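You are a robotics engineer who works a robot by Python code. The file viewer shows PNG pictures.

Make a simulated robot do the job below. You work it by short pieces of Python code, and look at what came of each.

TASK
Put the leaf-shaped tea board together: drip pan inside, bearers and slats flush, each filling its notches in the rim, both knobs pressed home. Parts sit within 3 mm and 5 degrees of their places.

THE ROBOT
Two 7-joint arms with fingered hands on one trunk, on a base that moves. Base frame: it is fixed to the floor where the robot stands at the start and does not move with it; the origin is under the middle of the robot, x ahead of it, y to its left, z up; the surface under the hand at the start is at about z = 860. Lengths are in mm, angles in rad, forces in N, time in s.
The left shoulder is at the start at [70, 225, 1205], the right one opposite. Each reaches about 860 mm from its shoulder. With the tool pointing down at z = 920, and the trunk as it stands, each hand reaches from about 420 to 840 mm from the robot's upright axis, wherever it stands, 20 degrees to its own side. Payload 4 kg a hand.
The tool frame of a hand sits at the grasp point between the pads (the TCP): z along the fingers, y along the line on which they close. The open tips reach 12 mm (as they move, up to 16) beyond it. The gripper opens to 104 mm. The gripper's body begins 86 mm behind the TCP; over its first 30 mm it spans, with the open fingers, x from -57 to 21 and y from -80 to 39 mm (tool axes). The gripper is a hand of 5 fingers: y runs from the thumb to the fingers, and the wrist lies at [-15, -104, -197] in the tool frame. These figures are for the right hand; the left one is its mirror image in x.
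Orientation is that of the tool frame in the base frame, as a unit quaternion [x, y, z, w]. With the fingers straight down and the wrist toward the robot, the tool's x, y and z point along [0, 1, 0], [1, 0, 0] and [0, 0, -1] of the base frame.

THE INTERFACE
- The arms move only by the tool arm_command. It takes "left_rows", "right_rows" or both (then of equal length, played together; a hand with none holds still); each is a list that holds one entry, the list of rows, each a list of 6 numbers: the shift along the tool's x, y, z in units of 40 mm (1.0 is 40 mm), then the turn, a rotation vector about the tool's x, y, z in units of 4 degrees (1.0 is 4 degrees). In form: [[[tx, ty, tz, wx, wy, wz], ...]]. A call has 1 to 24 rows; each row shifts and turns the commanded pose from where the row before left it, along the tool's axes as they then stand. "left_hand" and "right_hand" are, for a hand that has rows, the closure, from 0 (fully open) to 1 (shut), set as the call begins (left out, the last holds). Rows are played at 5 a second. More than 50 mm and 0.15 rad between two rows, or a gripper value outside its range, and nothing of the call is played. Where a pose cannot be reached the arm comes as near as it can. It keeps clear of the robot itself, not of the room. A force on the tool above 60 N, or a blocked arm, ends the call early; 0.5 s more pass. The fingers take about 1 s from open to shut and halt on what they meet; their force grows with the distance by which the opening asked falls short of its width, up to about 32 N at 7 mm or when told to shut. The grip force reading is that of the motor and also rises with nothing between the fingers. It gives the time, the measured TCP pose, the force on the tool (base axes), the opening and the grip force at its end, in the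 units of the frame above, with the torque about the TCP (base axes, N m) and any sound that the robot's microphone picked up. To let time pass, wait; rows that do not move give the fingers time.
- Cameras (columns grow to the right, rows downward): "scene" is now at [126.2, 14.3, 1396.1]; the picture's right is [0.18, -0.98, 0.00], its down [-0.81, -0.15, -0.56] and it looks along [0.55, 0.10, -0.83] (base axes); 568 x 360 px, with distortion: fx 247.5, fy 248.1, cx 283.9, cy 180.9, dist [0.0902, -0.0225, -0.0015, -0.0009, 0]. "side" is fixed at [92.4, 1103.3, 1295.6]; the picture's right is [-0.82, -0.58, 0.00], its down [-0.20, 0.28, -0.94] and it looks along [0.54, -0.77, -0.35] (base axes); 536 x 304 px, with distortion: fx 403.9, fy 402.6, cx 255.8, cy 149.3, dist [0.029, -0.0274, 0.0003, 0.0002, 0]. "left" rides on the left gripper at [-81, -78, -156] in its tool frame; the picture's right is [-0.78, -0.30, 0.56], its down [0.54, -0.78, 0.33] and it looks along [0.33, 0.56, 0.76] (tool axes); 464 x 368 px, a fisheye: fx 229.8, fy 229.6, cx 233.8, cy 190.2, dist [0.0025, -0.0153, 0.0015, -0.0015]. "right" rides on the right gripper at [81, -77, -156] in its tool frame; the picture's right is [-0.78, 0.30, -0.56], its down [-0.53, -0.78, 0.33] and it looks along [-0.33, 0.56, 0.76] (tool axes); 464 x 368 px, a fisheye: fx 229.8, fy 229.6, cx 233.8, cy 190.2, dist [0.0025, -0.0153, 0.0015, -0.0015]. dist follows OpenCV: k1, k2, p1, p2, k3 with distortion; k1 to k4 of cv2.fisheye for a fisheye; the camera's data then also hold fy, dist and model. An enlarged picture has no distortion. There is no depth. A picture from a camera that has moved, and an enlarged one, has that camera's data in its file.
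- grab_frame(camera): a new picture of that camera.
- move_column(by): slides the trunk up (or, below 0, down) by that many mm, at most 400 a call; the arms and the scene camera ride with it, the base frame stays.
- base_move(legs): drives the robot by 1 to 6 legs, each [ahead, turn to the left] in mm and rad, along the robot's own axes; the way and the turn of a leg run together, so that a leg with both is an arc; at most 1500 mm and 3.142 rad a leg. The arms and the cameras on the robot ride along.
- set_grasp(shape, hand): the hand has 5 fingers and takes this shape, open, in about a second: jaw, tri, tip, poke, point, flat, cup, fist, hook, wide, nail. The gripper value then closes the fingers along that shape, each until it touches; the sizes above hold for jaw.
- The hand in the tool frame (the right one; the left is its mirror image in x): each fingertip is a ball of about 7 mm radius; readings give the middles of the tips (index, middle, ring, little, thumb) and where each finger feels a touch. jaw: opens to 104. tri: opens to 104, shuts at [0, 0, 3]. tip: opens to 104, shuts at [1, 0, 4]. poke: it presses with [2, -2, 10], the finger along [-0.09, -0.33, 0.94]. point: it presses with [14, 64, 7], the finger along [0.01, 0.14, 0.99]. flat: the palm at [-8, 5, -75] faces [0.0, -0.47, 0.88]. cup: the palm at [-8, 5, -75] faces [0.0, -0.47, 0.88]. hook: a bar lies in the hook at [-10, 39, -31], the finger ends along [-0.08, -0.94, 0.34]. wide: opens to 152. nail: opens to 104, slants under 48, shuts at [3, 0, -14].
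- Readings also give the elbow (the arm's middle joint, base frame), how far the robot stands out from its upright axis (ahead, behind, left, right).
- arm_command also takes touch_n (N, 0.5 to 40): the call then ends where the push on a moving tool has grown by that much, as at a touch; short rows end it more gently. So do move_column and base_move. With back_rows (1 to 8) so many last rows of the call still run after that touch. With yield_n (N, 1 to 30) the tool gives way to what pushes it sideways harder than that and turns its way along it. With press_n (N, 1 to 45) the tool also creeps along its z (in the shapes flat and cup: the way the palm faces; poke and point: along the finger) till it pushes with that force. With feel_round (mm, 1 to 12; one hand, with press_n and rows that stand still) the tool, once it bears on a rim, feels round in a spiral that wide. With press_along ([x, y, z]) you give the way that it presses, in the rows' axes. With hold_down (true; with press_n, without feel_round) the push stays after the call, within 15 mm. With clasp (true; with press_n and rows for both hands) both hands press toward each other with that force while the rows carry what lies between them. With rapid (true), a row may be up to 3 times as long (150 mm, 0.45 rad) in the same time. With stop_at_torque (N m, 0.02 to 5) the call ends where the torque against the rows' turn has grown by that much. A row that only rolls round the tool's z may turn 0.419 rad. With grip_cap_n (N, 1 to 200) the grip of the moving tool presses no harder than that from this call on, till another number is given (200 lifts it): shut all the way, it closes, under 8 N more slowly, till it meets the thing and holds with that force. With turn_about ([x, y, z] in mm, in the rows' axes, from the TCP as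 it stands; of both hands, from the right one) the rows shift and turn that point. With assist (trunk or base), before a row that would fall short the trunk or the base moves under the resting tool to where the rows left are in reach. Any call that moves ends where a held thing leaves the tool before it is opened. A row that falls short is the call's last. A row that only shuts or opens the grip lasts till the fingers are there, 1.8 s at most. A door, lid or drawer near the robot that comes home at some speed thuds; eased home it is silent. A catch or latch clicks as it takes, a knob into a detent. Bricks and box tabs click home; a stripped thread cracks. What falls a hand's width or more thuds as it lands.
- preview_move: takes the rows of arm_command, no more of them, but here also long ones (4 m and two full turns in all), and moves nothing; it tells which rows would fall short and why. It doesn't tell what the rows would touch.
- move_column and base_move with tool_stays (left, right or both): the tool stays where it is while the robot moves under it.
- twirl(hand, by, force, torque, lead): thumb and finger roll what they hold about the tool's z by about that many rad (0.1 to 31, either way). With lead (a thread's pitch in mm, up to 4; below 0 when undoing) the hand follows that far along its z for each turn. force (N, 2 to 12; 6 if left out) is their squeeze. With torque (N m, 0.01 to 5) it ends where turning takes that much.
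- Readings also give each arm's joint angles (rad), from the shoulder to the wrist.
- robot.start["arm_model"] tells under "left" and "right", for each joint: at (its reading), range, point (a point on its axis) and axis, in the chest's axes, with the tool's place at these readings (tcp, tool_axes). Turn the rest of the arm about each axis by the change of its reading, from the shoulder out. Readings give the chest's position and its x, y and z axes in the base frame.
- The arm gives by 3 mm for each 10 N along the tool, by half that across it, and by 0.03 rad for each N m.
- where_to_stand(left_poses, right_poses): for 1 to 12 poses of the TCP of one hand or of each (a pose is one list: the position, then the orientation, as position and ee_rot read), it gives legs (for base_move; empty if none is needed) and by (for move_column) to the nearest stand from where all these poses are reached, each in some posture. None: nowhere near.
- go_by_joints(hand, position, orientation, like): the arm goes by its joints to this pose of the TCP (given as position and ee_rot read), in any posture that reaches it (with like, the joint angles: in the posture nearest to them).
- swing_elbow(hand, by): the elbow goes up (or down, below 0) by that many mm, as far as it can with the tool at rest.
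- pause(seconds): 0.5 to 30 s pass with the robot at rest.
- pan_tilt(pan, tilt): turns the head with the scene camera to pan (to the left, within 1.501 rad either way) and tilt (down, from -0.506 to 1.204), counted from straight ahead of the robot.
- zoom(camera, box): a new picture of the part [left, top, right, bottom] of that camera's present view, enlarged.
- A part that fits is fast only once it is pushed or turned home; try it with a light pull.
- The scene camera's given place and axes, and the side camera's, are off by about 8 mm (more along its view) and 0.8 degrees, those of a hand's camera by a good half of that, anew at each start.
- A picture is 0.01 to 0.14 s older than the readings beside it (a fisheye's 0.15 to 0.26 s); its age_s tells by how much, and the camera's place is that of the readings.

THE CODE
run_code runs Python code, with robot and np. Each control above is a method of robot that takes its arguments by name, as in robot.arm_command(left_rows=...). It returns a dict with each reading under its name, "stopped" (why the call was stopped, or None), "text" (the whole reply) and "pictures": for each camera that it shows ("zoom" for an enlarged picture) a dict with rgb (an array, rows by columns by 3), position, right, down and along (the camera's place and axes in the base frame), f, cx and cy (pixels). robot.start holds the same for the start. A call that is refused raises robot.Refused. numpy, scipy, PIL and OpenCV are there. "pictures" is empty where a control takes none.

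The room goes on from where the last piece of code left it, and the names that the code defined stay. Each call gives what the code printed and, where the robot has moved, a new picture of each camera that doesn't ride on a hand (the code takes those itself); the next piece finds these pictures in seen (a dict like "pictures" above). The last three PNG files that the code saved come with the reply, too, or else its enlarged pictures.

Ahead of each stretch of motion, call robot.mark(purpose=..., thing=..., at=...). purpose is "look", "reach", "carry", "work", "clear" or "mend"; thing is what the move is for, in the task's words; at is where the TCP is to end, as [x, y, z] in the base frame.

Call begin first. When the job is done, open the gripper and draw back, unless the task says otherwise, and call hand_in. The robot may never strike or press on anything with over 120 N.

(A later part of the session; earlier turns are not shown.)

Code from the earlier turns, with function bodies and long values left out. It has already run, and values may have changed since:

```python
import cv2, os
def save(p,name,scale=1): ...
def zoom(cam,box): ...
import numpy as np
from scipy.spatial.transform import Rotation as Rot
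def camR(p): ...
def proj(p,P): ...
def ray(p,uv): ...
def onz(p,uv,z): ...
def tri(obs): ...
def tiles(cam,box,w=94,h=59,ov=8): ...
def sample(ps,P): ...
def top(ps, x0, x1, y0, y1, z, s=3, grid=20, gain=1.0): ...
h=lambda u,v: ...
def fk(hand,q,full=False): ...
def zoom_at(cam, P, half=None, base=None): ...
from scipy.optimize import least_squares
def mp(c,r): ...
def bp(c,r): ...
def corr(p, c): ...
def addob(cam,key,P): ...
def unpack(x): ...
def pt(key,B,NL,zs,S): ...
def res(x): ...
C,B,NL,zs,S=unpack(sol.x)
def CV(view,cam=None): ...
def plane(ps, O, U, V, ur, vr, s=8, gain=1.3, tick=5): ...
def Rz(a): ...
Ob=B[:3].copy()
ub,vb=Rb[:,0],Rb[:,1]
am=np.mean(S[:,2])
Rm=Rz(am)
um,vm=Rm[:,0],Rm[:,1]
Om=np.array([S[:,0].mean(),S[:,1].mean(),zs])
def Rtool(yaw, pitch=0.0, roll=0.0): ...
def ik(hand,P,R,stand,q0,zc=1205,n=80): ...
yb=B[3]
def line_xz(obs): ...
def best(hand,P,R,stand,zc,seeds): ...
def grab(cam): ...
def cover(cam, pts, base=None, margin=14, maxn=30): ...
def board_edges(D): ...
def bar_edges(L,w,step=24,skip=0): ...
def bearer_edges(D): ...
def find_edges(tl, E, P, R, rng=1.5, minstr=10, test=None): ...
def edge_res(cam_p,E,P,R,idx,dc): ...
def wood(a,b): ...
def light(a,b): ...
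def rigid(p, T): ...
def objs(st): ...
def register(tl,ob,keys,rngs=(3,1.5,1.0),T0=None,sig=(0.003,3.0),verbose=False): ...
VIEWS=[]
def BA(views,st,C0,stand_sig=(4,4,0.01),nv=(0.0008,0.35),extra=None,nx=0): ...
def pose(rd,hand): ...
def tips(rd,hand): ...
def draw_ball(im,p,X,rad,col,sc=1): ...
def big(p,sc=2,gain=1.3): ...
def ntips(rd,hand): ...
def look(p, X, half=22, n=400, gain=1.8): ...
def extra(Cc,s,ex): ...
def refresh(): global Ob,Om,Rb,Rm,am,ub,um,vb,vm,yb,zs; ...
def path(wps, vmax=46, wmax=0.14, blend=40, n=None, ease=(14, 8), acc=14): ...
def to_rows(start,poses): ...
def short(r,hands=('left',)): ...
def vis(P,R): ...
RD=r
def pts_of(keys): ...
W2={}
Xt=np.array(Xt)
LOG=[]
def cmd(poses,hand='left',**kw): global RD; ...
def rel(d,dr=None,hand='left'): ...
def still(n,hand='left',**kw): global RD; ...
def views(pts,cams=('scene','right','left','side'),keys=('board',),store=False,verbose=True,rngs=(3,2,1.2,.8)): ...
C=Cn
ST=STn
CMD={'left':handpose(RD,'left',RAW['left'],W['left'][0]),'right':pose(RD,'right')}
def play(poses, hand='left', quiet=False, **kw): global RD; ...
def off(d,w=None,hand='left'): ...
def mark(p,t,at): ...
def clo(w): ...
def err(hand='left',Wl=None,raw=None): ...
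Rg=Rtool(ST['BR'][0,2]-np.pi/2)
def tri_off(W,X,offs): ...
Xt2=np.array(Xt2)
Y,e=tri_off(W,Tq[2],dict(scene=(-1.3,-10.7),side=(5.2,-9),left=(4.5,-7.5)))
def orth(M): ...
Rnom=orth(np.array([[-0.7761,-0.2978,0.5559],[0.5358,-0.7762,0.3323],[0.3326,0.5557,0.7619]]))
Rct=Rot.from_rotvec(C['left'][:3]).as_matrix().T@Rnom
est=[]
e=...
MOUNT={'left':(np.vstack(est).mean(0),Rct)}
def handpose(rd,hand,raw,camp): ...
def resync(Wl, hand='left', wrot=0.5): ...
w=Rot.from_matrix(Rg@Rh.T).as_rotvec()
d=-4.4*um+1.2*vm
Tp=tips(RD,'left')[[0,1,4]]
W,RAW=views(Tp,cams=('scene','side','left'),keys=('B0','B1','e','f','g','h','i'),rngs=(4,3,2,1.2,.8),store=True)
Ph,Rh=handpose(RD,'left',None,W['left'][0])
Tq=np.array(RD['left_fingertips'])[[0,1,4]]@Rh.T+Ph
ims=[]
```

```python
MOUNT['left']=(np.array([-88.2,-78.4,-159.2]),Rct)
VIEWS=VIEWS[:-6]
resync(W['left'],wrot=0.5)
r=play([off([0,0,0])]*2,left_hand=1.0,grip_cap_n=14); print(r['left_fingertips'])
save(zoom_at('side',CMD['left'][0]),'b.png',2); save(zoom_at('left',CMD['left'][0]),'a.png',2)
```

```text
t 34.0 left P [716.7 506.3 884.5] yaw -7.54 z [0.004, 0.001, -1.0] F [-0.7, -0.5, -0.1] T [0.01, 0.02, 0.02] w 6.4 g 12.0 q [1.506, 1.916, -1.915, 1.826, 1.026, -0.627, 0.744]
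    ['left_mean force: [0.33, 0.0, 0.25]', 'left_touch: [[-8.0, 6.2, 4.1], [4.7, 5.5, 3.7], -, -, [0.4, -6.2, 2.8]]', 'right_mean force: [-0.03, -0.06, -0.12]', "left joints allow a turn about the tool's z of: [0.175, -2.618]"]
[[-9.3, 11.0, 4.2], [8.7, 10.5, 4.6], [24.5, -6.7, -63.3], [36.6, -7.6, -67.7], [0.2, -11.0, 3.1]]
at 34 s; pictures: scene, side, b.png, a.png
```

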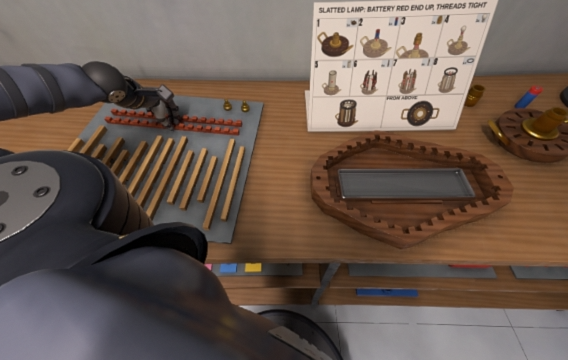

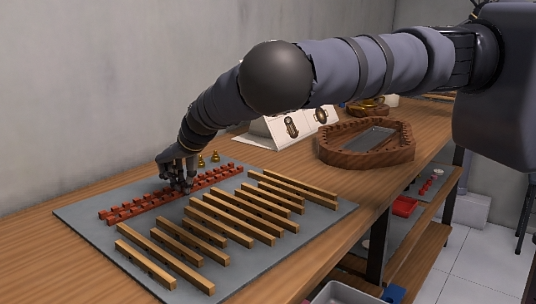

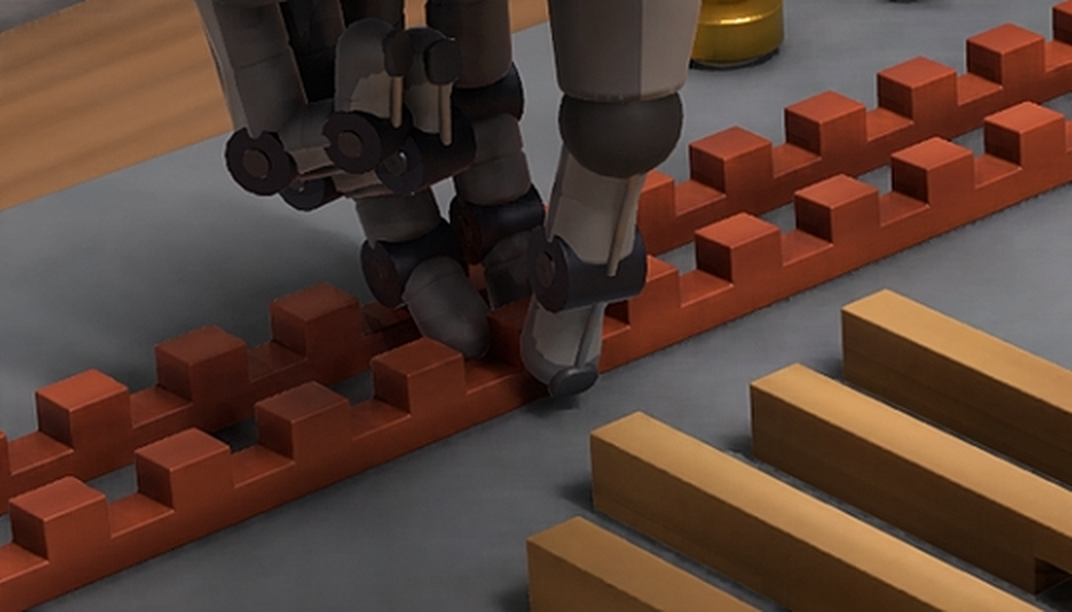

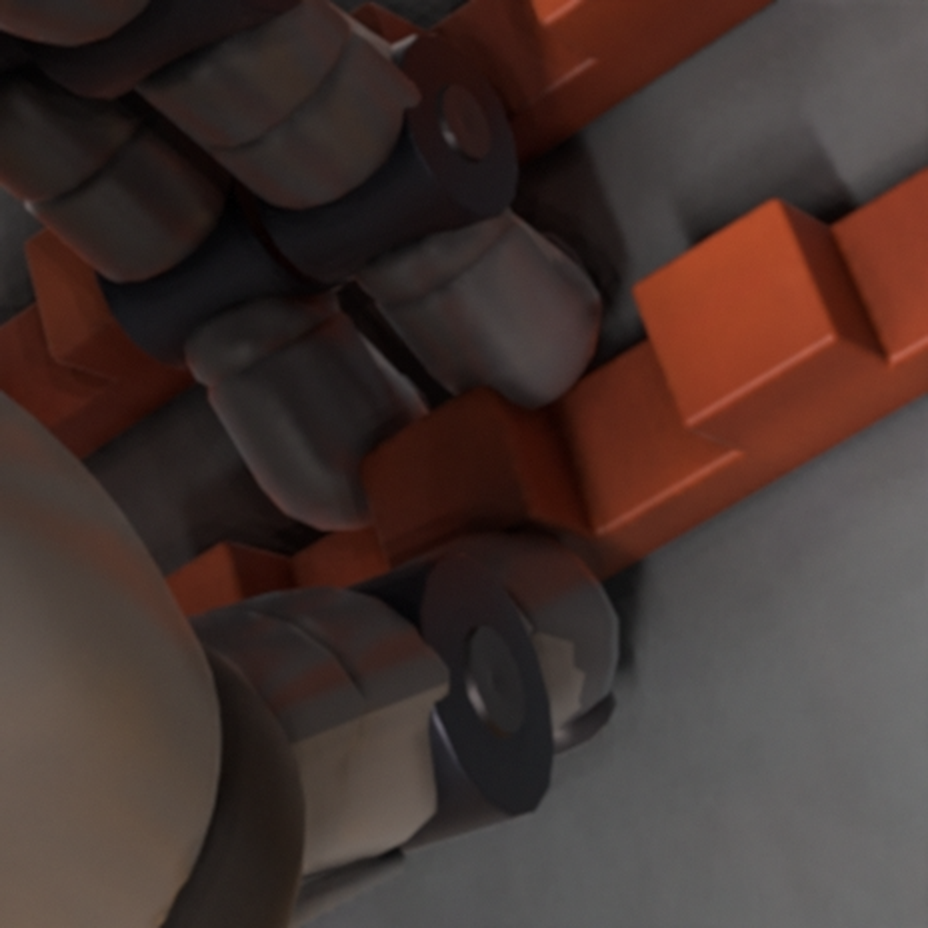

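```python
def fit_obj(W,E,P,R,test,rngs=(4,2.5,1.5,1.0,.8),sig=(0.02,0.02,0.03,4,4,3),verbose=True,cams=None):
    # 6-DoF fit; sig: roll about the part's x, pitch about its y, yaw, shift
    x=np.zeros(6); cams=cams or list(W); sig=np.array(sig,float)
    ps=lambda x:(P+R@x[3:],R@Rot.from_rotvec(x[:3]).as_matrix())
    for rg in rngs:
        ms={c:find_edges(W[c],E,*ps(x),rg,test=test) for c in cams}; cs=[c for c in cams if len(ms[c][0])]
        f=lambda x:np.concatenate([edge_res(W[c][0],E,*ps(x),ms[c][0],ms[c][1])/0.15 for c in cs]+[x/sig*.5])
        s=least_squares(f,x,loss='cauchy',f_scale=1.5 if rg<2 else 4,x_scale=[.003]*3+[1]*3); x=s.x
    if verbose:
        print('  fit',{c:(len(ms[c][0]),int((abs(rr:=edge_res(W[c][0],E,*ps(x),ms[c][0],ms[c][1]))<.35).sum()),round(float(np.median(abs(rr))),2)) for c in cs})
    return ps(x)
def inframe(P,R,O,Rf): return (P-O)@Rf,np.degrees(Rot.from_matrix(Rf.T@R).as_rotvec())
def red(a,b): return a[0]>1.7*a[1] and a[0]>50
EBR=bearer_edges(ST['D'])
W,RAW=views(pts_of(['B0','B1']),cams=('scene','side','left'),keys=('a','b','c','d','e','f','g','h','i','k','m'),rngs=(3,2,1.2,.8))
Ph,Rh=resync(W['left'],wrot=0.3); print('TCP in mat frame',(Ph-Om)@Rm)
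Po,Ro=fit_obj(W,EBR,Om+167.5*um,Rz(am+np.pi/2),red); print('held',inframe(Po,Ro,Om,Rz(am+np.pi/2)))
P2,R2=fit_obj(W,EBR,Om+202*um,Rz(am+np.pi/2),red); print('other',inframe(P2,R2,Om,Rz(am+np.pi/2)))
print('in hand',(Po-Ph)@Rh,np.round(Rh.T@Ro,4).tolist())
save(np.vstack([plane(W[c],Om,-vm,um,(-200,200),(150,220),s=3.3,tick=10) for c in W]),'a.png')
```

```text
scene 8 n 118 inl 118 mad 0.045 T [ 0.01 -0.02 -0.05] [-0.55 -0.06 -0.31]
side 11 n 148 inl 148 mad 0.045 T [ 0.01 -0.03 -0.13] [0.97 0.1  0.12]
left 15 n 50 inl 50 mad 0.069 T [-0.06 -0.07 -0.12] [-0.34  0.56  0.31]
TCP in mat frame [167.94   0.32   0.17]
  fit {'scene': (53, 53, 0.06), 'side': (54, 54, 0.03), 'left': (37, 37, 0.07)}
held (array([  -0.82, -167.59,    0.16]), array([ 0.19,  0.01, -0.24]))
  fit {'scene': (49, 46, 0.07), 'side': (50, 50, 0.04), 'left': (29, 29, 0.1)}
other (array([  -1.88, -201.98,   -0.05]), array([-0.81, -0.01,  0.04]))
in hand [-1.14 -0.35  0.01] [[1.0, 0.0027, 0.0014], [0.0026, -1.0, 0.0062], [0.0014, -0.0062, -1.0]]
at 34 s; pictures: a.png
```

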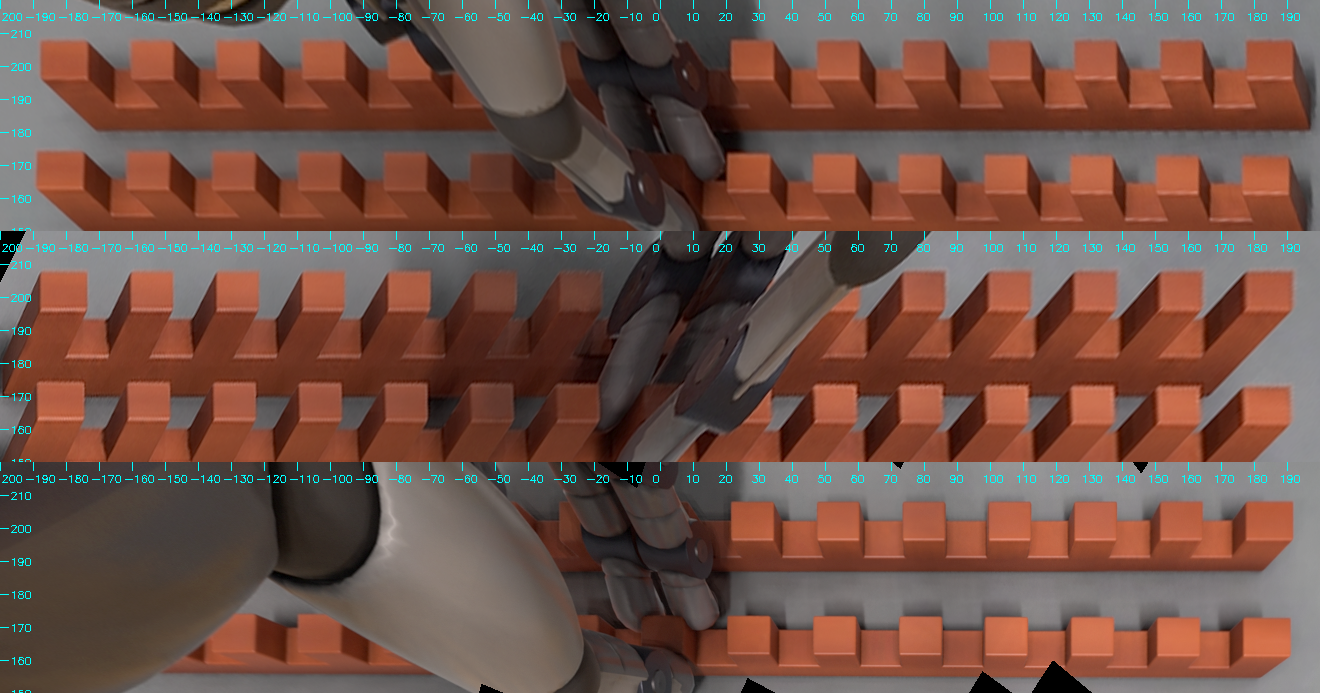

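```python
ST['BR'][1]=[P2[0],P2[1],np.arctan2(R2[1,0],R2[0,0])]; ob=objs(ST)
def hand_for(Pt,Rt,inh):
    Rh=Rt@inh[1].T; return Pt-Rh@inh[0],Rh
INH=((Po-Ph)@Rh,Rh.T@Ro)
Ptg,Rtg=Ob+30*ub,Rz(yb+np.pi/2)
Pe,Re=hand_for(Ptg+[0,0,15.6+8],Rtg,INH); P,R=CMD['left']
mark('carry','bearer',Pe-[0,0,22])
ps=path([(P,R),(np.r_[P[:2],955],R),(np.array([590,300,965.]),Rtool(-0.06)),(np.r_[Pe[:2],965],Re),(Pe,Re)],blend=[45,150,30],ease=(8,5))
r=play(ps+[ps[-1]]); print(len(ps))
def measure_bearer(Ptg,Rtg,cams=('scene','right','left','side')):
    global INH
    P,R=pose(RD,'left'); Pg_,Rg_=P+R@INH[0],R@INH[1]
    W,RAW=views(EBR[0]@Rg_.T+Pg_,cams=cams,rngs=(4,3,2,1.2,.8))
    err('left',W['left'],None); Ph,Rh=handpose(RD,'left',None,W['left'][0])
    Po,Ro=fit_obj(W,EBR,Ph+Rh@INH[0],Rh@INH[1],red); print('bearer vs place',inframe(Po,Ro,Ptg,Rtg)); print('ends',((Po+np.outer([190,-190],Ro[:,0])-Ptg)@Rtg).tolist())
    new=((Po-Ph)@Rh,Rh.T@Ro); print('slip in hand',new[0]-INH[0],np.degrees(Rot.from_matrix(new[1]@INH[1].T).as_rotvec())); INH=new
    return W,Po,Ro,Ph,Rh
W,Po,Ro,Ph,Rh=measure_bearer(Ptg,Rtg)
```

```text
t 38.5 left P [531.8 -94.8 929.5] yaw -1.05 z [0.0, 0.0, -1.0] F [1.3, 0.6, -0.5] T [0.02, -0.01, 0.0] w 5.6 g 9.9 q [1.475, 0.227, -1.682, 1.566, 0.887, -1.705, 1.984]
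    ['left_touch: [[-8.0, 7.6, 3.2], [6.6, 7.0, 10.3], -, -, [-0.2, -5.3, 3.5]]', "left joints allow a turn about the tool's z of: [3.491, -1.745]"]
19
scene 4 n 77 inl 75 mad 0.039 T [-0.01  0.   -0.05] [-0.45 -0.1  -0.05]
right 5 n 80 inl 78 mad 0.051 T [ 0.07  0.13 -0.16] [ 0.09 -1.27 -0.14]
left 12 n 65 inl 64 mad 0.056 T [-0.    0.05 -0.1 ] [-0.36 -0.55 -1.22]
side 2 n 84 inl 83 mad 0.065 T [-0.02  0.05 -0.11] [ 1.58 -1.07 -0.37]
read-cmd [-0.83  1.67  0.09] [-0.07  0.36 -0.14]  cam-cmd [-1.84  0.3  -0.96] [-0.    0.26 -0.15]
  fit {'scene': (53, 53, 0.06), 'right': (31, 30, 0.1), 'left': (36, 36, 0.06), 'side': (37, 37, 0.09)}
bearer vs place (array([ 0.38,  0.25, 22.44]), array([ 8.23,  1.56, -3.44]))
ends [[189.9690714008339, -10.72323844048782, 16.471158550691257], [-189.20865017649785, 11.225343613260355, 28.40913179800316]]
slip in hand [0.12 1.6  0.2 ] [ 7.97 -1.56  3.29]
at 39 s; pictures: scene, side, 428_zoom.png, 430_zoom.png, 431_zoom.png
```

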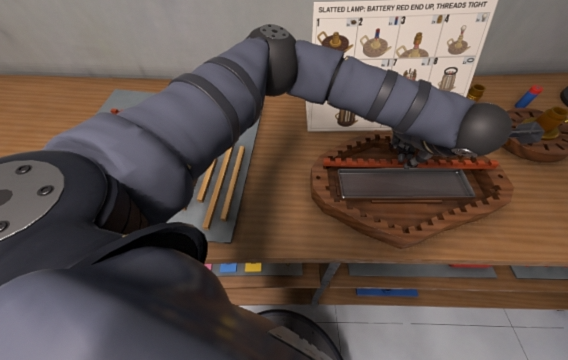

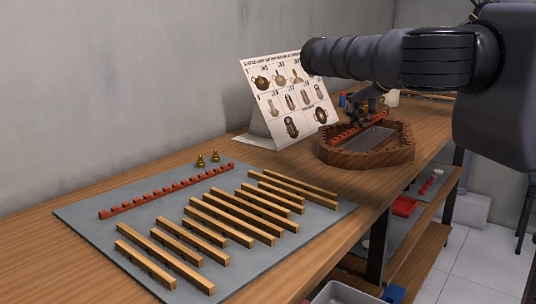

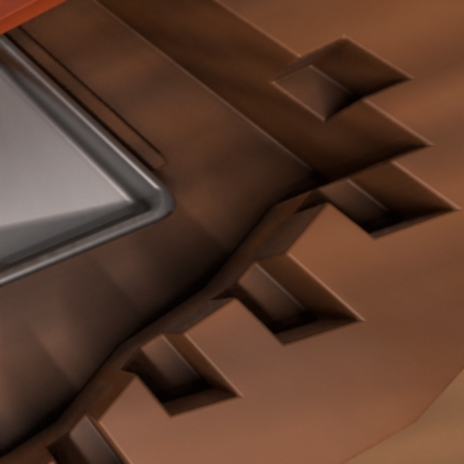

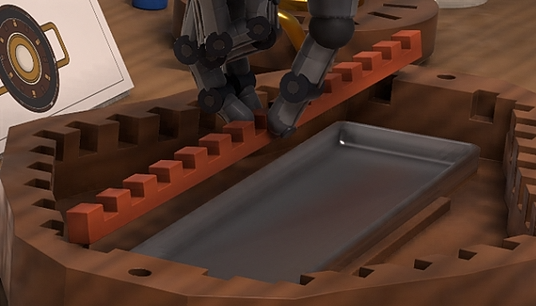

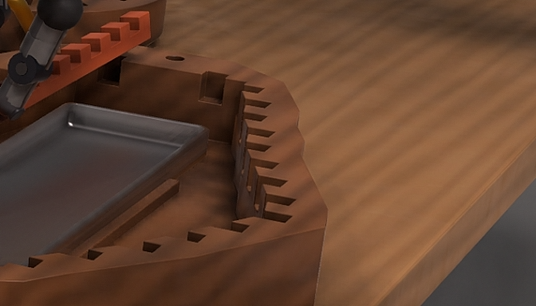

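```python
print(RD['left_fingertips'])
save(zoom_at('left',Ph),'a.png',2); save(zoom_at('side',Ph,half=25),'b.png',2); save(zoom_at('right',Ph,half=25),'c.png',2)
```

```text
[[-9.3, 11.0, 4.2], [9.2, 9.1, 4.2], [25.1, -4.5, -64.9], [37.8, -4.3, -70.3], [0.5, -9.9, 2.7]]
at 39 s; pictures: a.png, b.png, c.png
```

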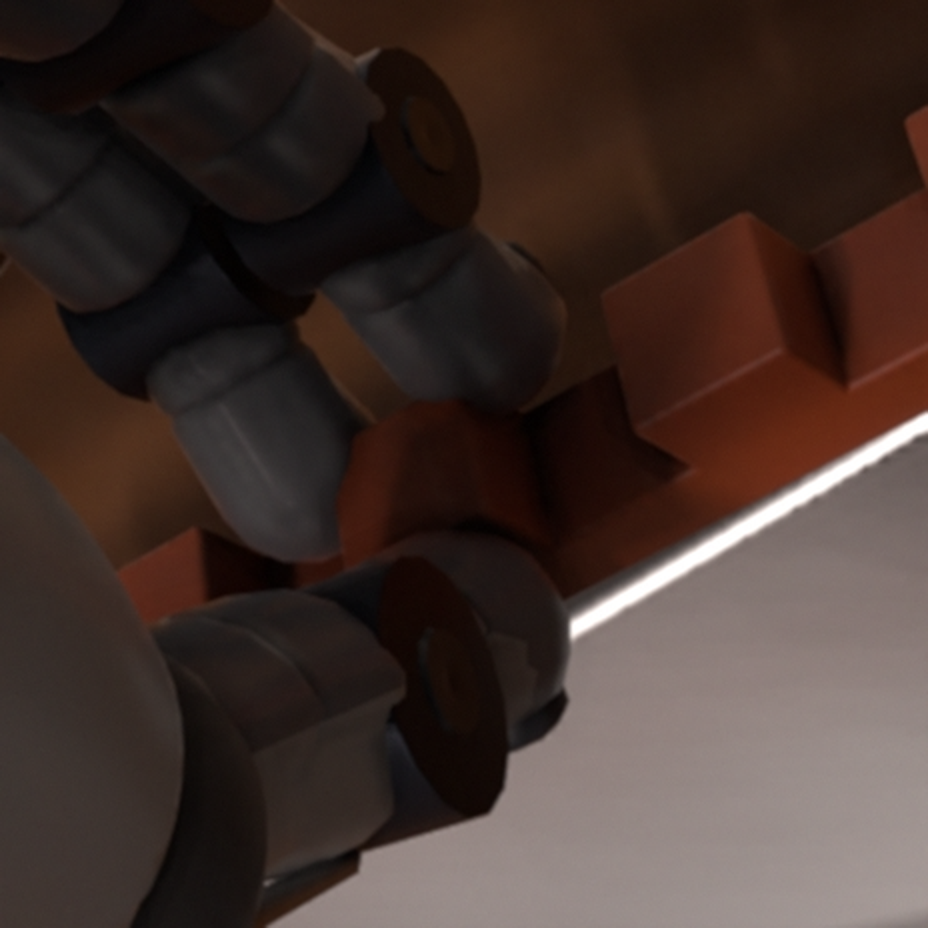

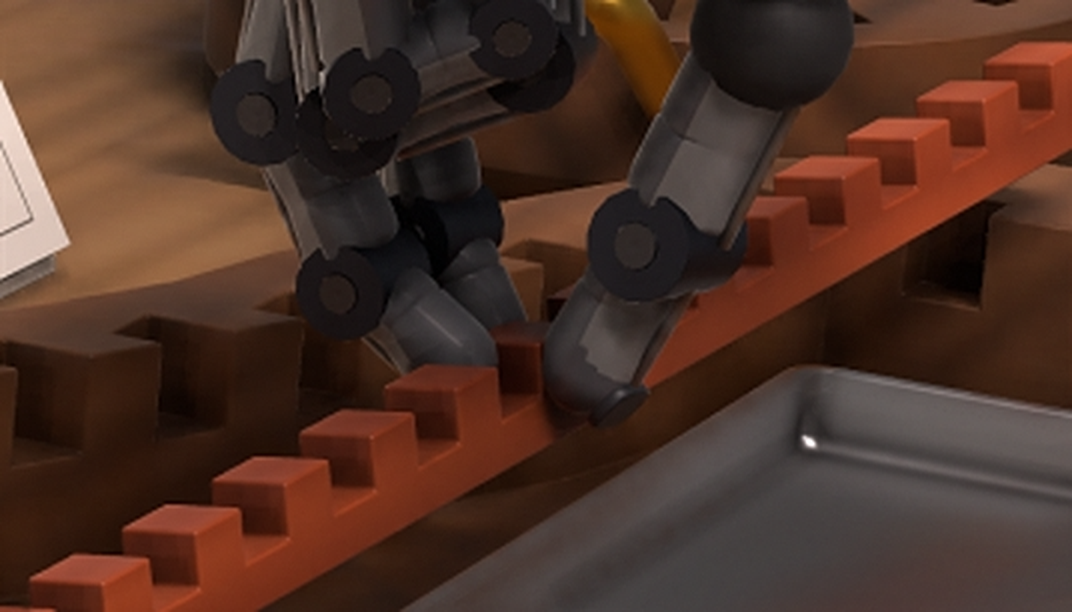

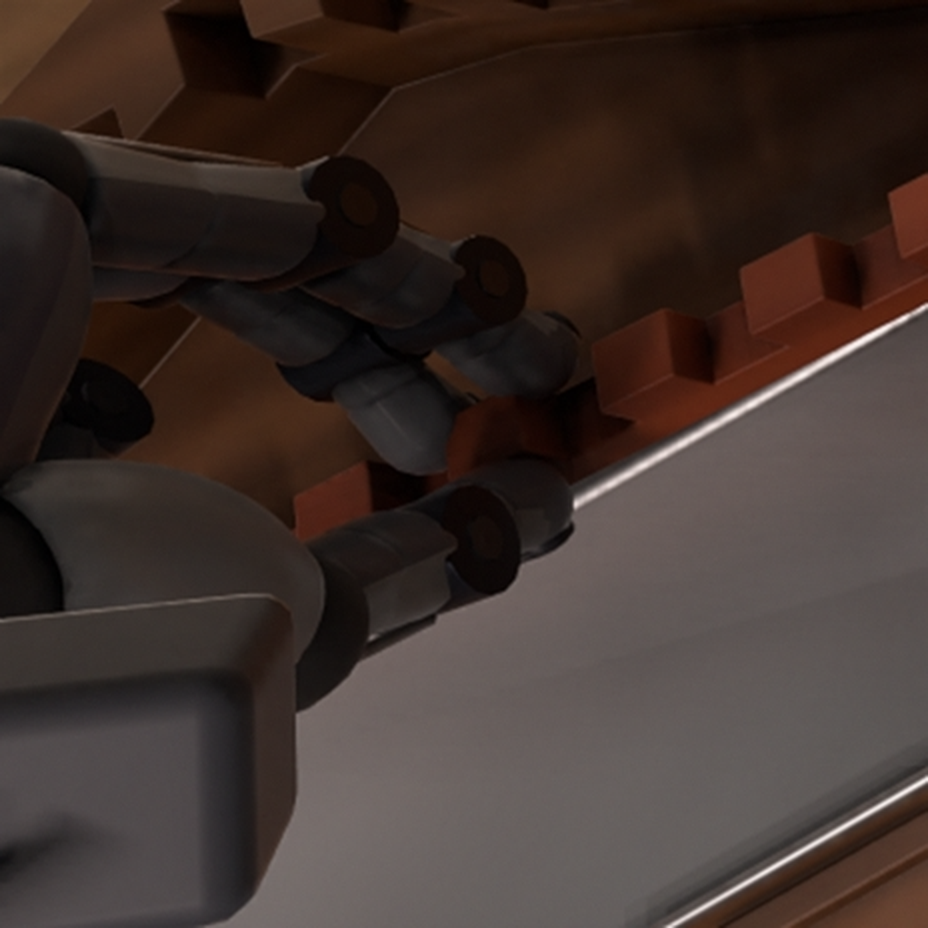

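```python
def move_obj(Po,Ro,Pt,Rt,Ph,fr):
    # poses that take the held part from (Po,Ro) to (Pt,Rt), as shifts of the commanded pose; fr: fractions
    w=Rot.from_matrix(Rt@Ro.T).as_rotvec(); out=[]
    for f in fr:
        f,g=(f,f) if np.isscalar(f) else f
        D=Rot.from_rotvec(w*f).as_matrix(); dp=(Pt-Po)*[f,f,g]
        out.append((CMD['left'][0]+(Po+dp+D@(Ph-Po)-Ph),D@CMD['left'][1]))
    return out
r=play(move_obj(Po,Ro,Ptg+[0,0,15.6+3.5],Rtg,Ph,[(.15,-.2),(.4,-.2),(.7,.2),(.9,.7),1,1]))
W,Po,Ro,Ph,Rh=measure_bearer(Ptg,Rtg)
```

```text
t 39.8 left P [533.  -95.6 924.6] yaw 2.33 z [0.143, 0.031, -0.989] F [-0.4, 0.5, -1.0] T [-0.03, 0.01, 0.02] w 5.5 g 9.5 q [1.471, 0.145, -1.747, 1.531, 0.806, -1.806, 2.073]
    ['left_touch: [[-8.4, 7.1, 2.6], [6.5, 6.9, 10.9], -, -, [0.0, -5.1, 3.5]]', "left joints allow a turn about the tool's z of: [4.363, -1.396]"]
scene 4 n 67 inl 66 mad 0.04 T [-0.    0.01 -0.04] [-0.42 -0.11  0.09]
right 5 n 76 inl 74 mad 0.069 T [ 0.05  0.12 -0.17] [-0.04 -1.   -0.01]
left 9 n 54 inl 53 mad 0.051 T [-0.06  0.64 -0.37] [-0.54 -0.19  1.83]
side 2 n 88 inl 87 mad 0.064 T [-0.02  0.03 -0.11] [ 1.42 -1.13 -0.48]
read-cmd [ 0.21  1.33 -1.31] [ 0.06  0.33 -0.09]  cam-cmd [-1.41 -0.33  0.15] [ 0.06  0.79 -0.34]
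  fit {'scene': (28, 28, 0.09), 'right': (28, 26, 0.13), 'left': (29, 19, 0.23), 'side': (37, 33, 0.16)}
bearer vs place (array([-0.29, -0.43, 19.1 ]), array([ 0.17,  0.76, -0.39]))
ends [[189.687697595876, -1.7045912540803692, 16.565641865327734], [-190.26980356903096, 0.8497248493484066, 21.64233151152007]]
slip in hand [ 0.3  -0.14  1.1 ] [-0.31 -0.84  0.06]
at 40 s; pictures: scene, side, 460_zoom.png, 462_zoom.png, 463_zoom.png
```

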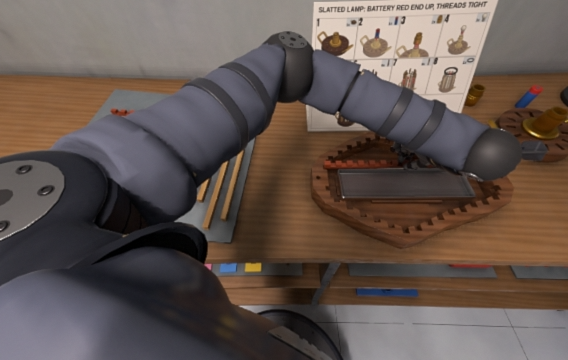

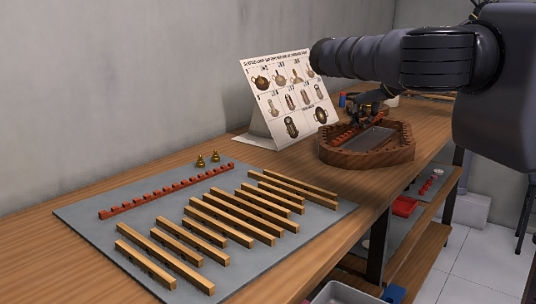

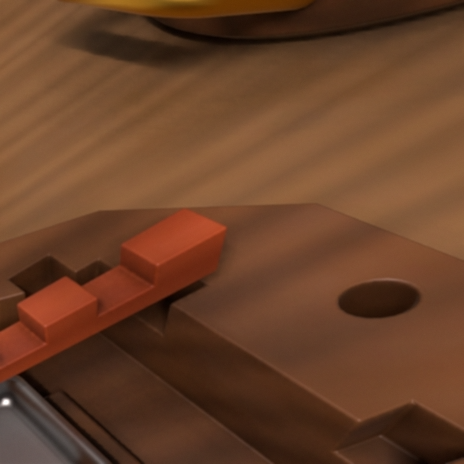

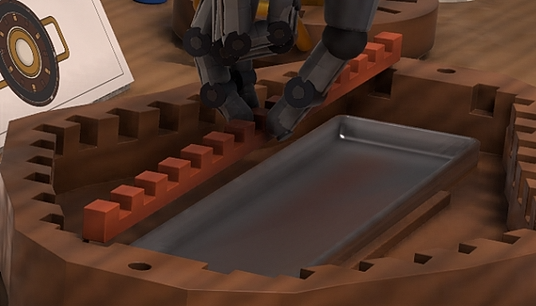

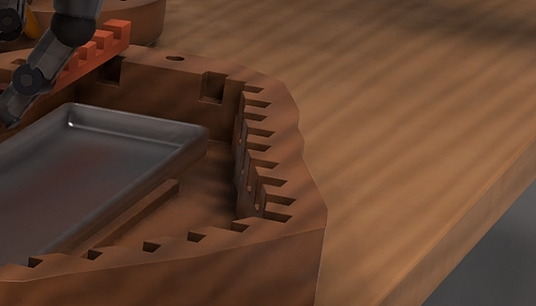

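```python
r=play([off([0,0,0])]*2)
W,Po,Ro,Ph,Rh=measure_bearer(Ptg,Rtg)
save(np.hstack([look(W[c],Ptg+Rtg[:,0]*s*186+[0,0,5],half=22,n=440,gain=1.6)[0] for c,s in (('scene',1),('side',1),('left',-1))]),'a.png')
```

```text
t 40.3 left P [533.2 -95.6 925. ] yaw 2.33 z [0.143, 0.031, -0.989] F [-0.5, 0.3, -0.5] T [0.02, -0.01, 0.0] w 5.7 g 9.7 q [1.471, 0.145, -1.747, 1.531, 0.806, -1.806, 2.073]
    ['left_mean force: [0.16, -0.38, -0.4]', 'left_touch: [[-8.5, 7.2, 3.2], [7.2, 7.1, 10.8], -, -, [-1.0, -4.7, 3.4]]', 'right_mean force: [-0.3, 0.17, 0.17]', "left joints allow a turn about the tool's z of: [4.363, -1.396]"]
scene 4 n 67 inl 66 mad 0.036 T [-0.01  0.01 -0.04] [-0.42 -0.08  0.04]
right 5 n 74 inl 74 mad 0.05 T [ 0.03  0.12 -0.16] [ 0.03 -0.79  0.2 ]
left 9 n 53 inl 52 mad 0.044 T [ 0.07  0.05 -0.17] [-1.43 -0.76 -0.73]
side 2 n 87 inl 87 mad 0.067 T [-0.01  0.03 -0.1 ] [ 1.29 -1.11 -0.37]
read-cmd [ 0.41  1.33 -0.91] [ 0.06  0.33 -0.09]  cam-cmd [-1.02 -0.27 -0.79] [ 0.18  0.2  -0.15]
  fit {'scene': (27, 27, 0.04), 'right': (27, 27, 0.06), 'left': (35, 35, 0.1), 'side': (38, 37, 0.09)}
bearer vs place (array([-0.44, -0.63, 19.28]), array([ 0.13,  0.71, -0.4 ]))
ends [[189.53730384041143, -1.9603027651302614, 16.916734821313298], [-190.42392582692798, 0.7082250342553817, 21.643563469326523]]
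slip in hand [-0.18 -0.05 -1.14] [ 0.55 -0.08  0.21]
at 40 s; pictures: scene, side, a.png
```

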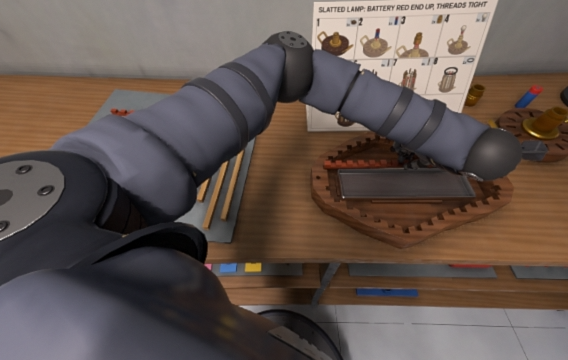

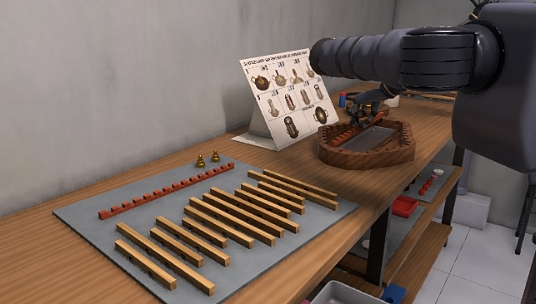

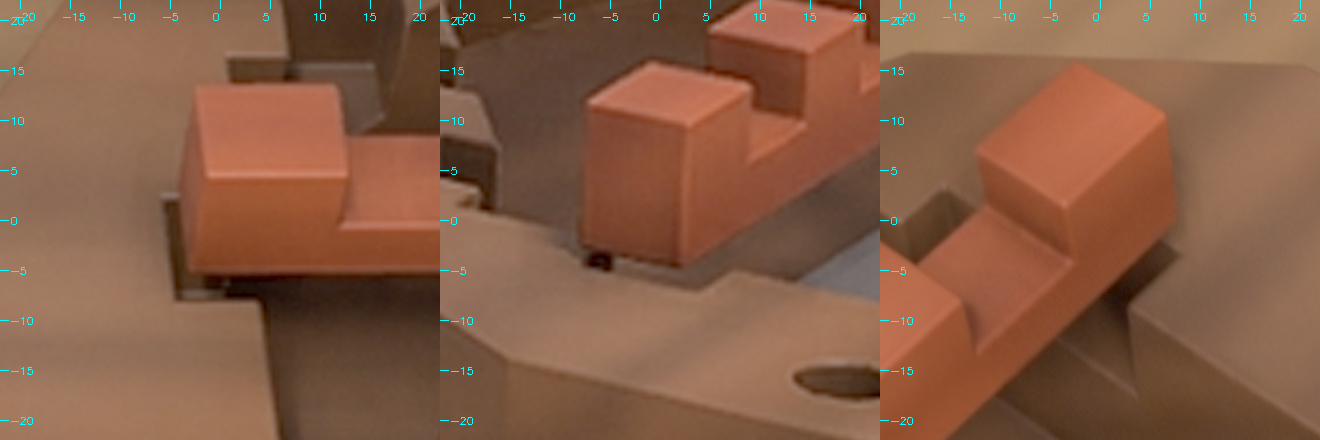

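```python
r=play(move_obj(Po,Ro,Ptg+[0,0,15.6+2.5],Rtg,Ph,[(.6,0),1,1,1,1]))
W,Po,Ro,Ph,Rh=measure_bearer(Ptg,Rtg)
save(np.hstack([look(W[c],Ptg+Rtg[:,0]*s*186+[0,0,5],half=22,n=440,gain=1.6)[0] for c,s in (('scene',1),('side',1),('left',-1))]),'a.png')
```

```text
t 41.4 left P [532.6 -96.1 923.3] yaw 2.78 z [0.154, 0.041, -0.987] F [-0.2, -0.3, -0.5] T [-0.01, 0.01, 0.0] w 5.8 g 9.9 q [1.47, 0.134, -1.751, 1.52, 0.806, -1.819, 2.077]
    ['left_mean force: [0.17, -0.09, -0.25]', 'left_touch: [[-7.8, 6.1, 3.2], [6.2, 6.9, 10.8], -, -, [-1.5, -5.3, 3.9]]', 'right_mean force: [-0.01, -0.16, 0.25]', "left joints allow a turn about the tool's z of: [3.84, -1.396]"]
scene 4 n 67 inl 67 mad 0.036 T [-0.01  0.02 -0.04] [-0.16  0.12  0.03]
right 5 n 73 inl 73 mad 0.066 T [ 0.    0.14 -0.15] [ 0.2  -0.5   0.48]
left 9 n 53 inl 53 mad 0.059 T [-0.04 -0.07 -0.12] [-1.27  0.08  0.18]
side 2 n 87 inl 87 mad 0.061 T [-0.02  0.03 -0.11] [ 1.43 -1.07 -0.49]
read-cmd [ 0.43  0.39 -1.44] [-0.18 -0.17  0.02]  cam-cmd [-0.78 -0.41 -0.73] [-0.06 -0.12  0.  ]
  fit {'scene': (26, 26, 0.05), 'right': (25, 25, 0.05), 'left': (35, 35, 0.07), 'side': (33, 33, 0.11)}
bearer vs place (array([-0.19,  0.15, 18.11]), array([-0.99,  0.45, -0.01]))
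ends [[189.8047111088044, 0.09934853236451278, 16.635315107165866], [-190.1838160057388, 0.2059083736269266, 19.586231290468163]]
slip in hand [-0.03 -0.4   0.  ] [-0.66 -0.28  0.1 ]
at 41 s; pictures: scene, side, a.png
```

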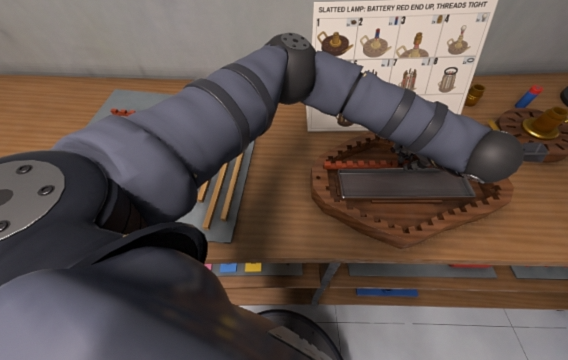

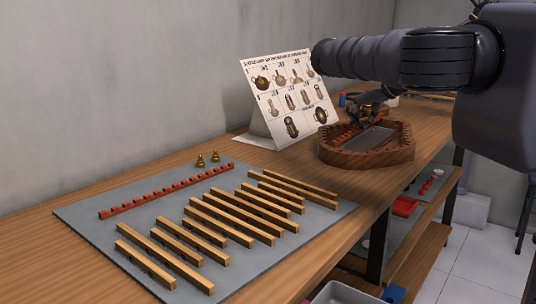

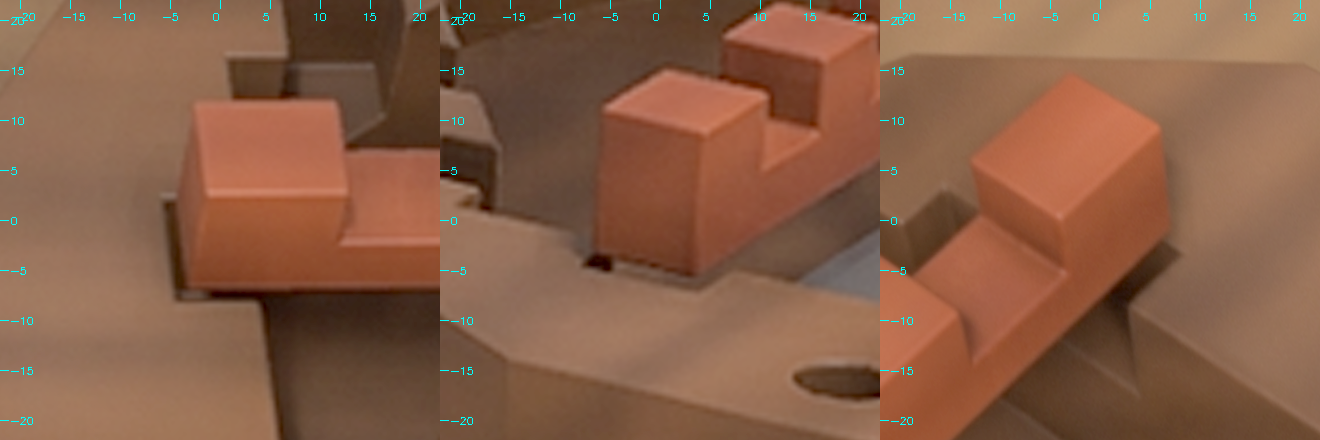

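```python
r=play([off([0,0,-z]) for z in (2,4.5,8,12,15.5,17.5,17.5,17.5)],touch_n=3)
W,Po,Ro,Ph,Rh=measure_bearer(Ptg,Rtg)
save(np.hstack([look(W[c],Ptg+Rtg[:,0]*s*186,half=22,n=440,gain=1.6)[0] for c,s in (('scene',1),('side',1),('left',-1))]),'a.png')
```

```text
t 43.2 left P [532.7 -95.5 907.2] yaw 2.78 z [0.151, 0.041, -0.988] F [-0.3, 0.5, 0.1] T [0.02, 0.01, 0.0] w 5.8 g 9.4 q [1.436, 0.129, -1.766, 1.503, 0.78, -1.798, 2.087]
    ['left_mean force: [0.18, -0.11, -0.19]', 'left_touch: [[-8.1, 6.7, 2.9], [7.0, 6.8, 9.3], -, -, [-0.6, -5.0, 3.3]]', 'right_mean force: [0.24, 0.16, 0.22]', "left joints allow a turn about the tool's z of: [3.84, -1.396]"]
scene 4 n 63 inl 61 mad 0.037 T [ 0.02  0.01 -0.03] [-0.53 -0.21  0.21]
right 4 n 80 inl 76 mad 0.064 T [ 0.04  0.15 -0.18] [ 0.07 -0.84  0.15]
left 12 n 58 inl 55 mad 0.042 T [ 0.02 -0.   -0.18] [ 0.16 -0.5  -0.64]
side 2 n 87 inl 79 mad 0.068 T [-0.03  0.01 -0.1 ] [ 1.12 -1.02 -0.89]
read-cmd [ 0.53  0.99 -0.04] [-0.19 -0.01  0.03]  cam-cmd [-0.68  0.01 -1.  ] [-0.03 -0.12 -0.04]
  fit {'scene': (28, 28, 0.04), 'right': (27, 27, 0.09), 'left': (34, 34, 0.06), 'side': (35, 34, 0.12)}
bearer vs place (array([ 0.17, -0.06,  0.23]), array([-0.51,  0.06, -0.08]))
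ends [[190.17244643649212, -0.3341798555216501, 0.04102666586413761], [-189.8269662708239, 0.2132353441318899, 0.42401321235024625]]
slip in hand [-0.07  0.1   0.12] [0.45 0.38 0.1 ]
at 43 s; pictures: scene, side, a.png
```

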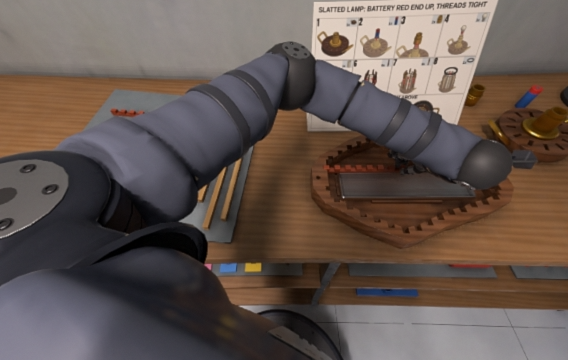

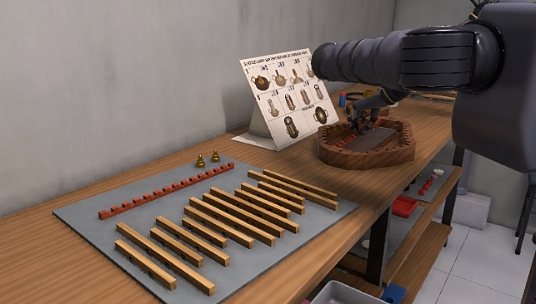

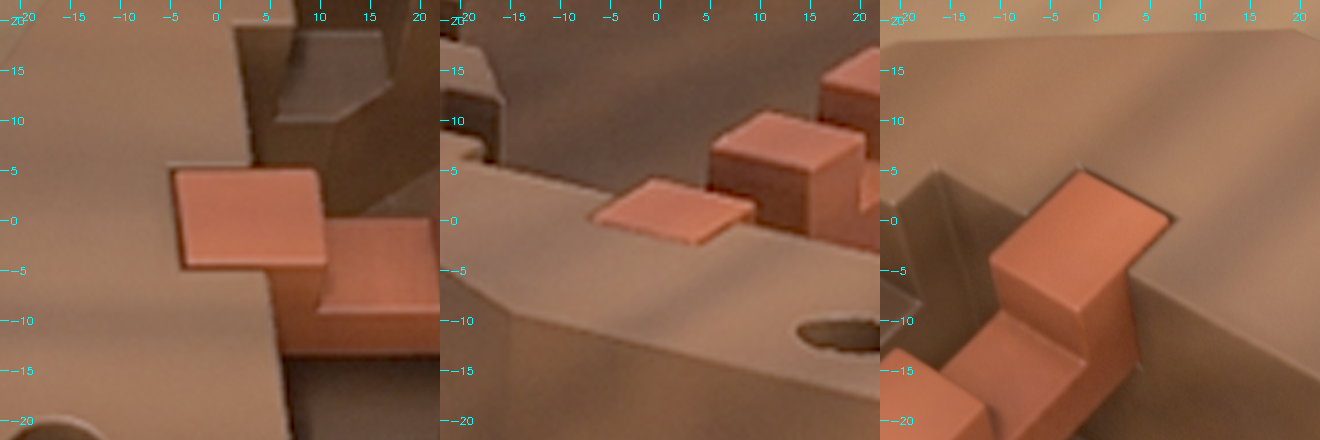

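```python
CMD['left']=(Ph.copy(),Rot.from_rotvec([0.0012,0,-0.002]).as_matrix()@CMD['left'][1])
mark('clear','bearer',CMD['left'][0]+[0,0,40])
Pb=np.r_[ST['BR'][1,:2],zs+16]; Rg=Rtool(ST['BR'][1,2]-np.pi/2); P,R=CMD['left']
ps=path([(P,R),(P+[0,0,60],R),(np.array([610,300,970.]),Rtool(-0.08)),(Pb+[0,0,50],Rg),(Pb,Rg)],blend=[40,150,40],ease=(7,6))
print(len(ps))
r=play([(P,R)]+ps[:2],left_hand=clo(22),quiet=True)
mark('reach','bearer',Pb-[0,0,20])
r=play(ps[2:]+[ps[-1]]*2)
W,RAW=views(pts_of(['B1']),cams=('scene','side','left'),keys=('a','b','c','d','e','f','g','h','i','k','m'),rngs=(3,2,1.2,.8))
err('left',W['left'],None); Ph,Rh=handpose(RD,'left',None,W['left'][0])
P2,R2=fit_obj(W,EBR,np.r_[ST['BR'][1,:2],zs],Rz(ST['BR'][1,2]),red); print('bearer',inframe(P2,R2,Om,Rz(am+np.pi/2)),'in tool',(P2-Ph)@Rh,r['left_fingertips'])
```

```text
20
t 49.1 left P [750.8 500.  900. ] yaw -7.13 z [-0.0, -0.006, -1.0] F [0.2, 0.3, -0.2] T [-0.01, 0.01, 0.02] w 22.1 g 0.0 q [1.669, 1.855, -1.962, 1.728, 1.117, -0.714, 0.632]
    ['left_mean force: [0.47, 0.1, -0.1]', 'right_mean force: [-0.35, -0.31, -0.13]', "left joints allow a turn about the tool's z of: [2.793, -2.967]"]
scene 7 n 119 inl 118 mad 0.048 T [ 0.   -0.02 -0.04] [-0.59 -0.07 -0.35]
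side 11 n 148 inl 148 mad 0.042 T [ 0.02 -0.04 -0.13] [0.94 0.1  0.13]
left 9 n 36 inl 35 mad 0.091 T [-0.12  0.01 -0.18] [ 0.64  0.33 -0.98]
read-cmd [ 0.64  2.2  -0.8 ] [-0.32  0.02  0.28]  cam-cmd [ 0.25  0.79 -1.14] [-0.2  -0.1   0.24]
  fit {'scene': (53, 53, 0.07), 'side': (56, 56, 0.07), 'left': (44, 39, 0.15)}
bearer (array([  -1.86, -202.04,   -0.08]), array([-1.07, -0.02,  0.04])) in tool [-0.75 -0.13 14.94] [[-9.1, 17.5, 3.7], [8.0, 18.1, 3.8], [25.2, -6.8, -54.6], [35.8, -7.5, -62.1], [0.0, -18.7, 3.5]]
at 49 s; pictures: scene, side, 574_zoom.png, 575_zoom.png, 576_zoom.png
```

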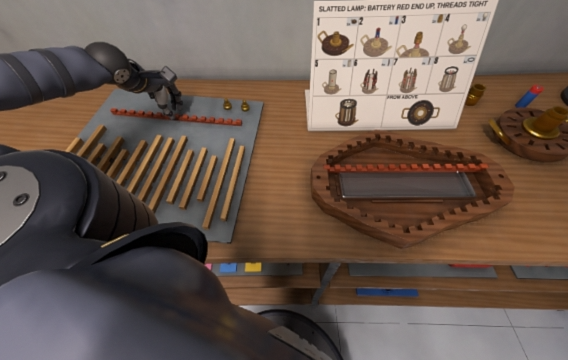

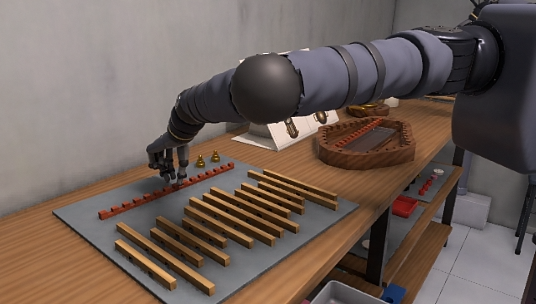

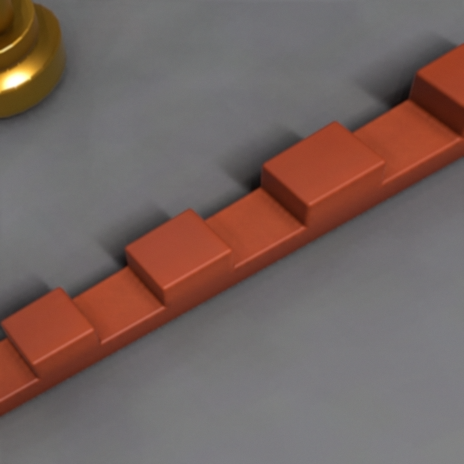

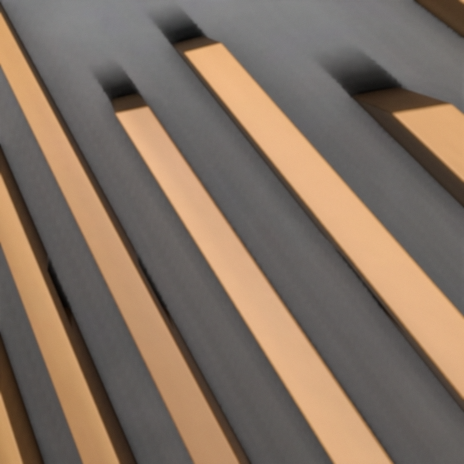

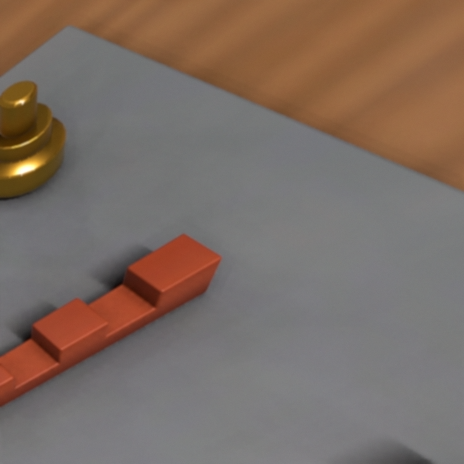

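```python
d=-0.5*Rh[:,0]
r=play([off(d+[0,0,-z]) for z in (5,10,14.5,17.5,19.0)],touch_n=3)
r=play([off([0,0,0])]*2,left_hand=1.0,grip_cap_n=14); print(r['left_fingertips'])
W,RAW=views(pts_of(['B1']),cams=('scene','side','left'),keys=('a','b','c','d','e','f','g','h','i','k','m'),rngs=(3,2,1.2,.8),verbose=False)
err('left',W['left'],None); Ph,Rh=handpose(RD,'left',None,W['left'][0])
Po,Ro=fit_obj(W,EBR,P2,R2,red); print('bearer',inframe(Po,Ro,Om,Rz(am+np.pi/2)),'in tool',(Po-Ph)@Rh)
INH=((Po-Ph)@Rh,Rh.T@Ro)
save(zoom_at('side',Ph,half=25),'b.png',2)
```

```text
t 50.4 left P [749.5 499.8 882.7] yaw -7.13 z [-0.0, -0.003, -1.0] F [0.8, -0.1, 0.5] T [-0.02, 0.03, 0.01] w 22.2 g 0.1 q [1.703, 1.841, -2.053, 1.712, 1.072, -0.663, 0.675]
    ["left joints allow a turn about the tool's z of: [0.175, -2.967]"]
t 51.7 left P [749.5 499.9 882.9] yaw -7.13 z [-0.0, -0.003, -1.0] F [0.6, 0.3, 1.3] T [0.0, -0.03, 0.03] w 8.2 g 13.9 q [1.703, 1.841, -2.053, 1.712, 1.072, -0.663, 0.675]
    ['left_mean force: [-0.07, -0.1, 0.7]', 'left_touch: [[-8.5, 6.4, 5.3], [7.5, 5.7, 3.8], -, -, [-0.2, -6.2, 3.1]]', 'right_mean force: [-0.06, 0.34, 0.2]', "left joints allow a turn about the tool's z of: [0.175, -2.967]"]
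[[-8.8, 10.4, 3.8], [7.9, 10.8, 3.9], [25.4, -6.3, -59.1], [36.3, -7.8, -65.3], [0.5, -11.3, 2.3]]
read-cmd [-0.6   2.59  1.1 ] [-0.16  0.01  0.28]  cam-cmd [-1.3   0.39 -0.72] [-0.15 -0.12  0.27]
  fit {'scene': (54, 53, 0.04), 'side': (56, 56, 0.04), 'left': (34, 34, 0.06)}
bearer (array([  -1.73, -200.2 ,    0.35]), array([ 3.4 , -0.01, -0.14])) in tool [ 0.42 -0.43 -4.07]
at 52 s; pictures: scene, side, b.png
```

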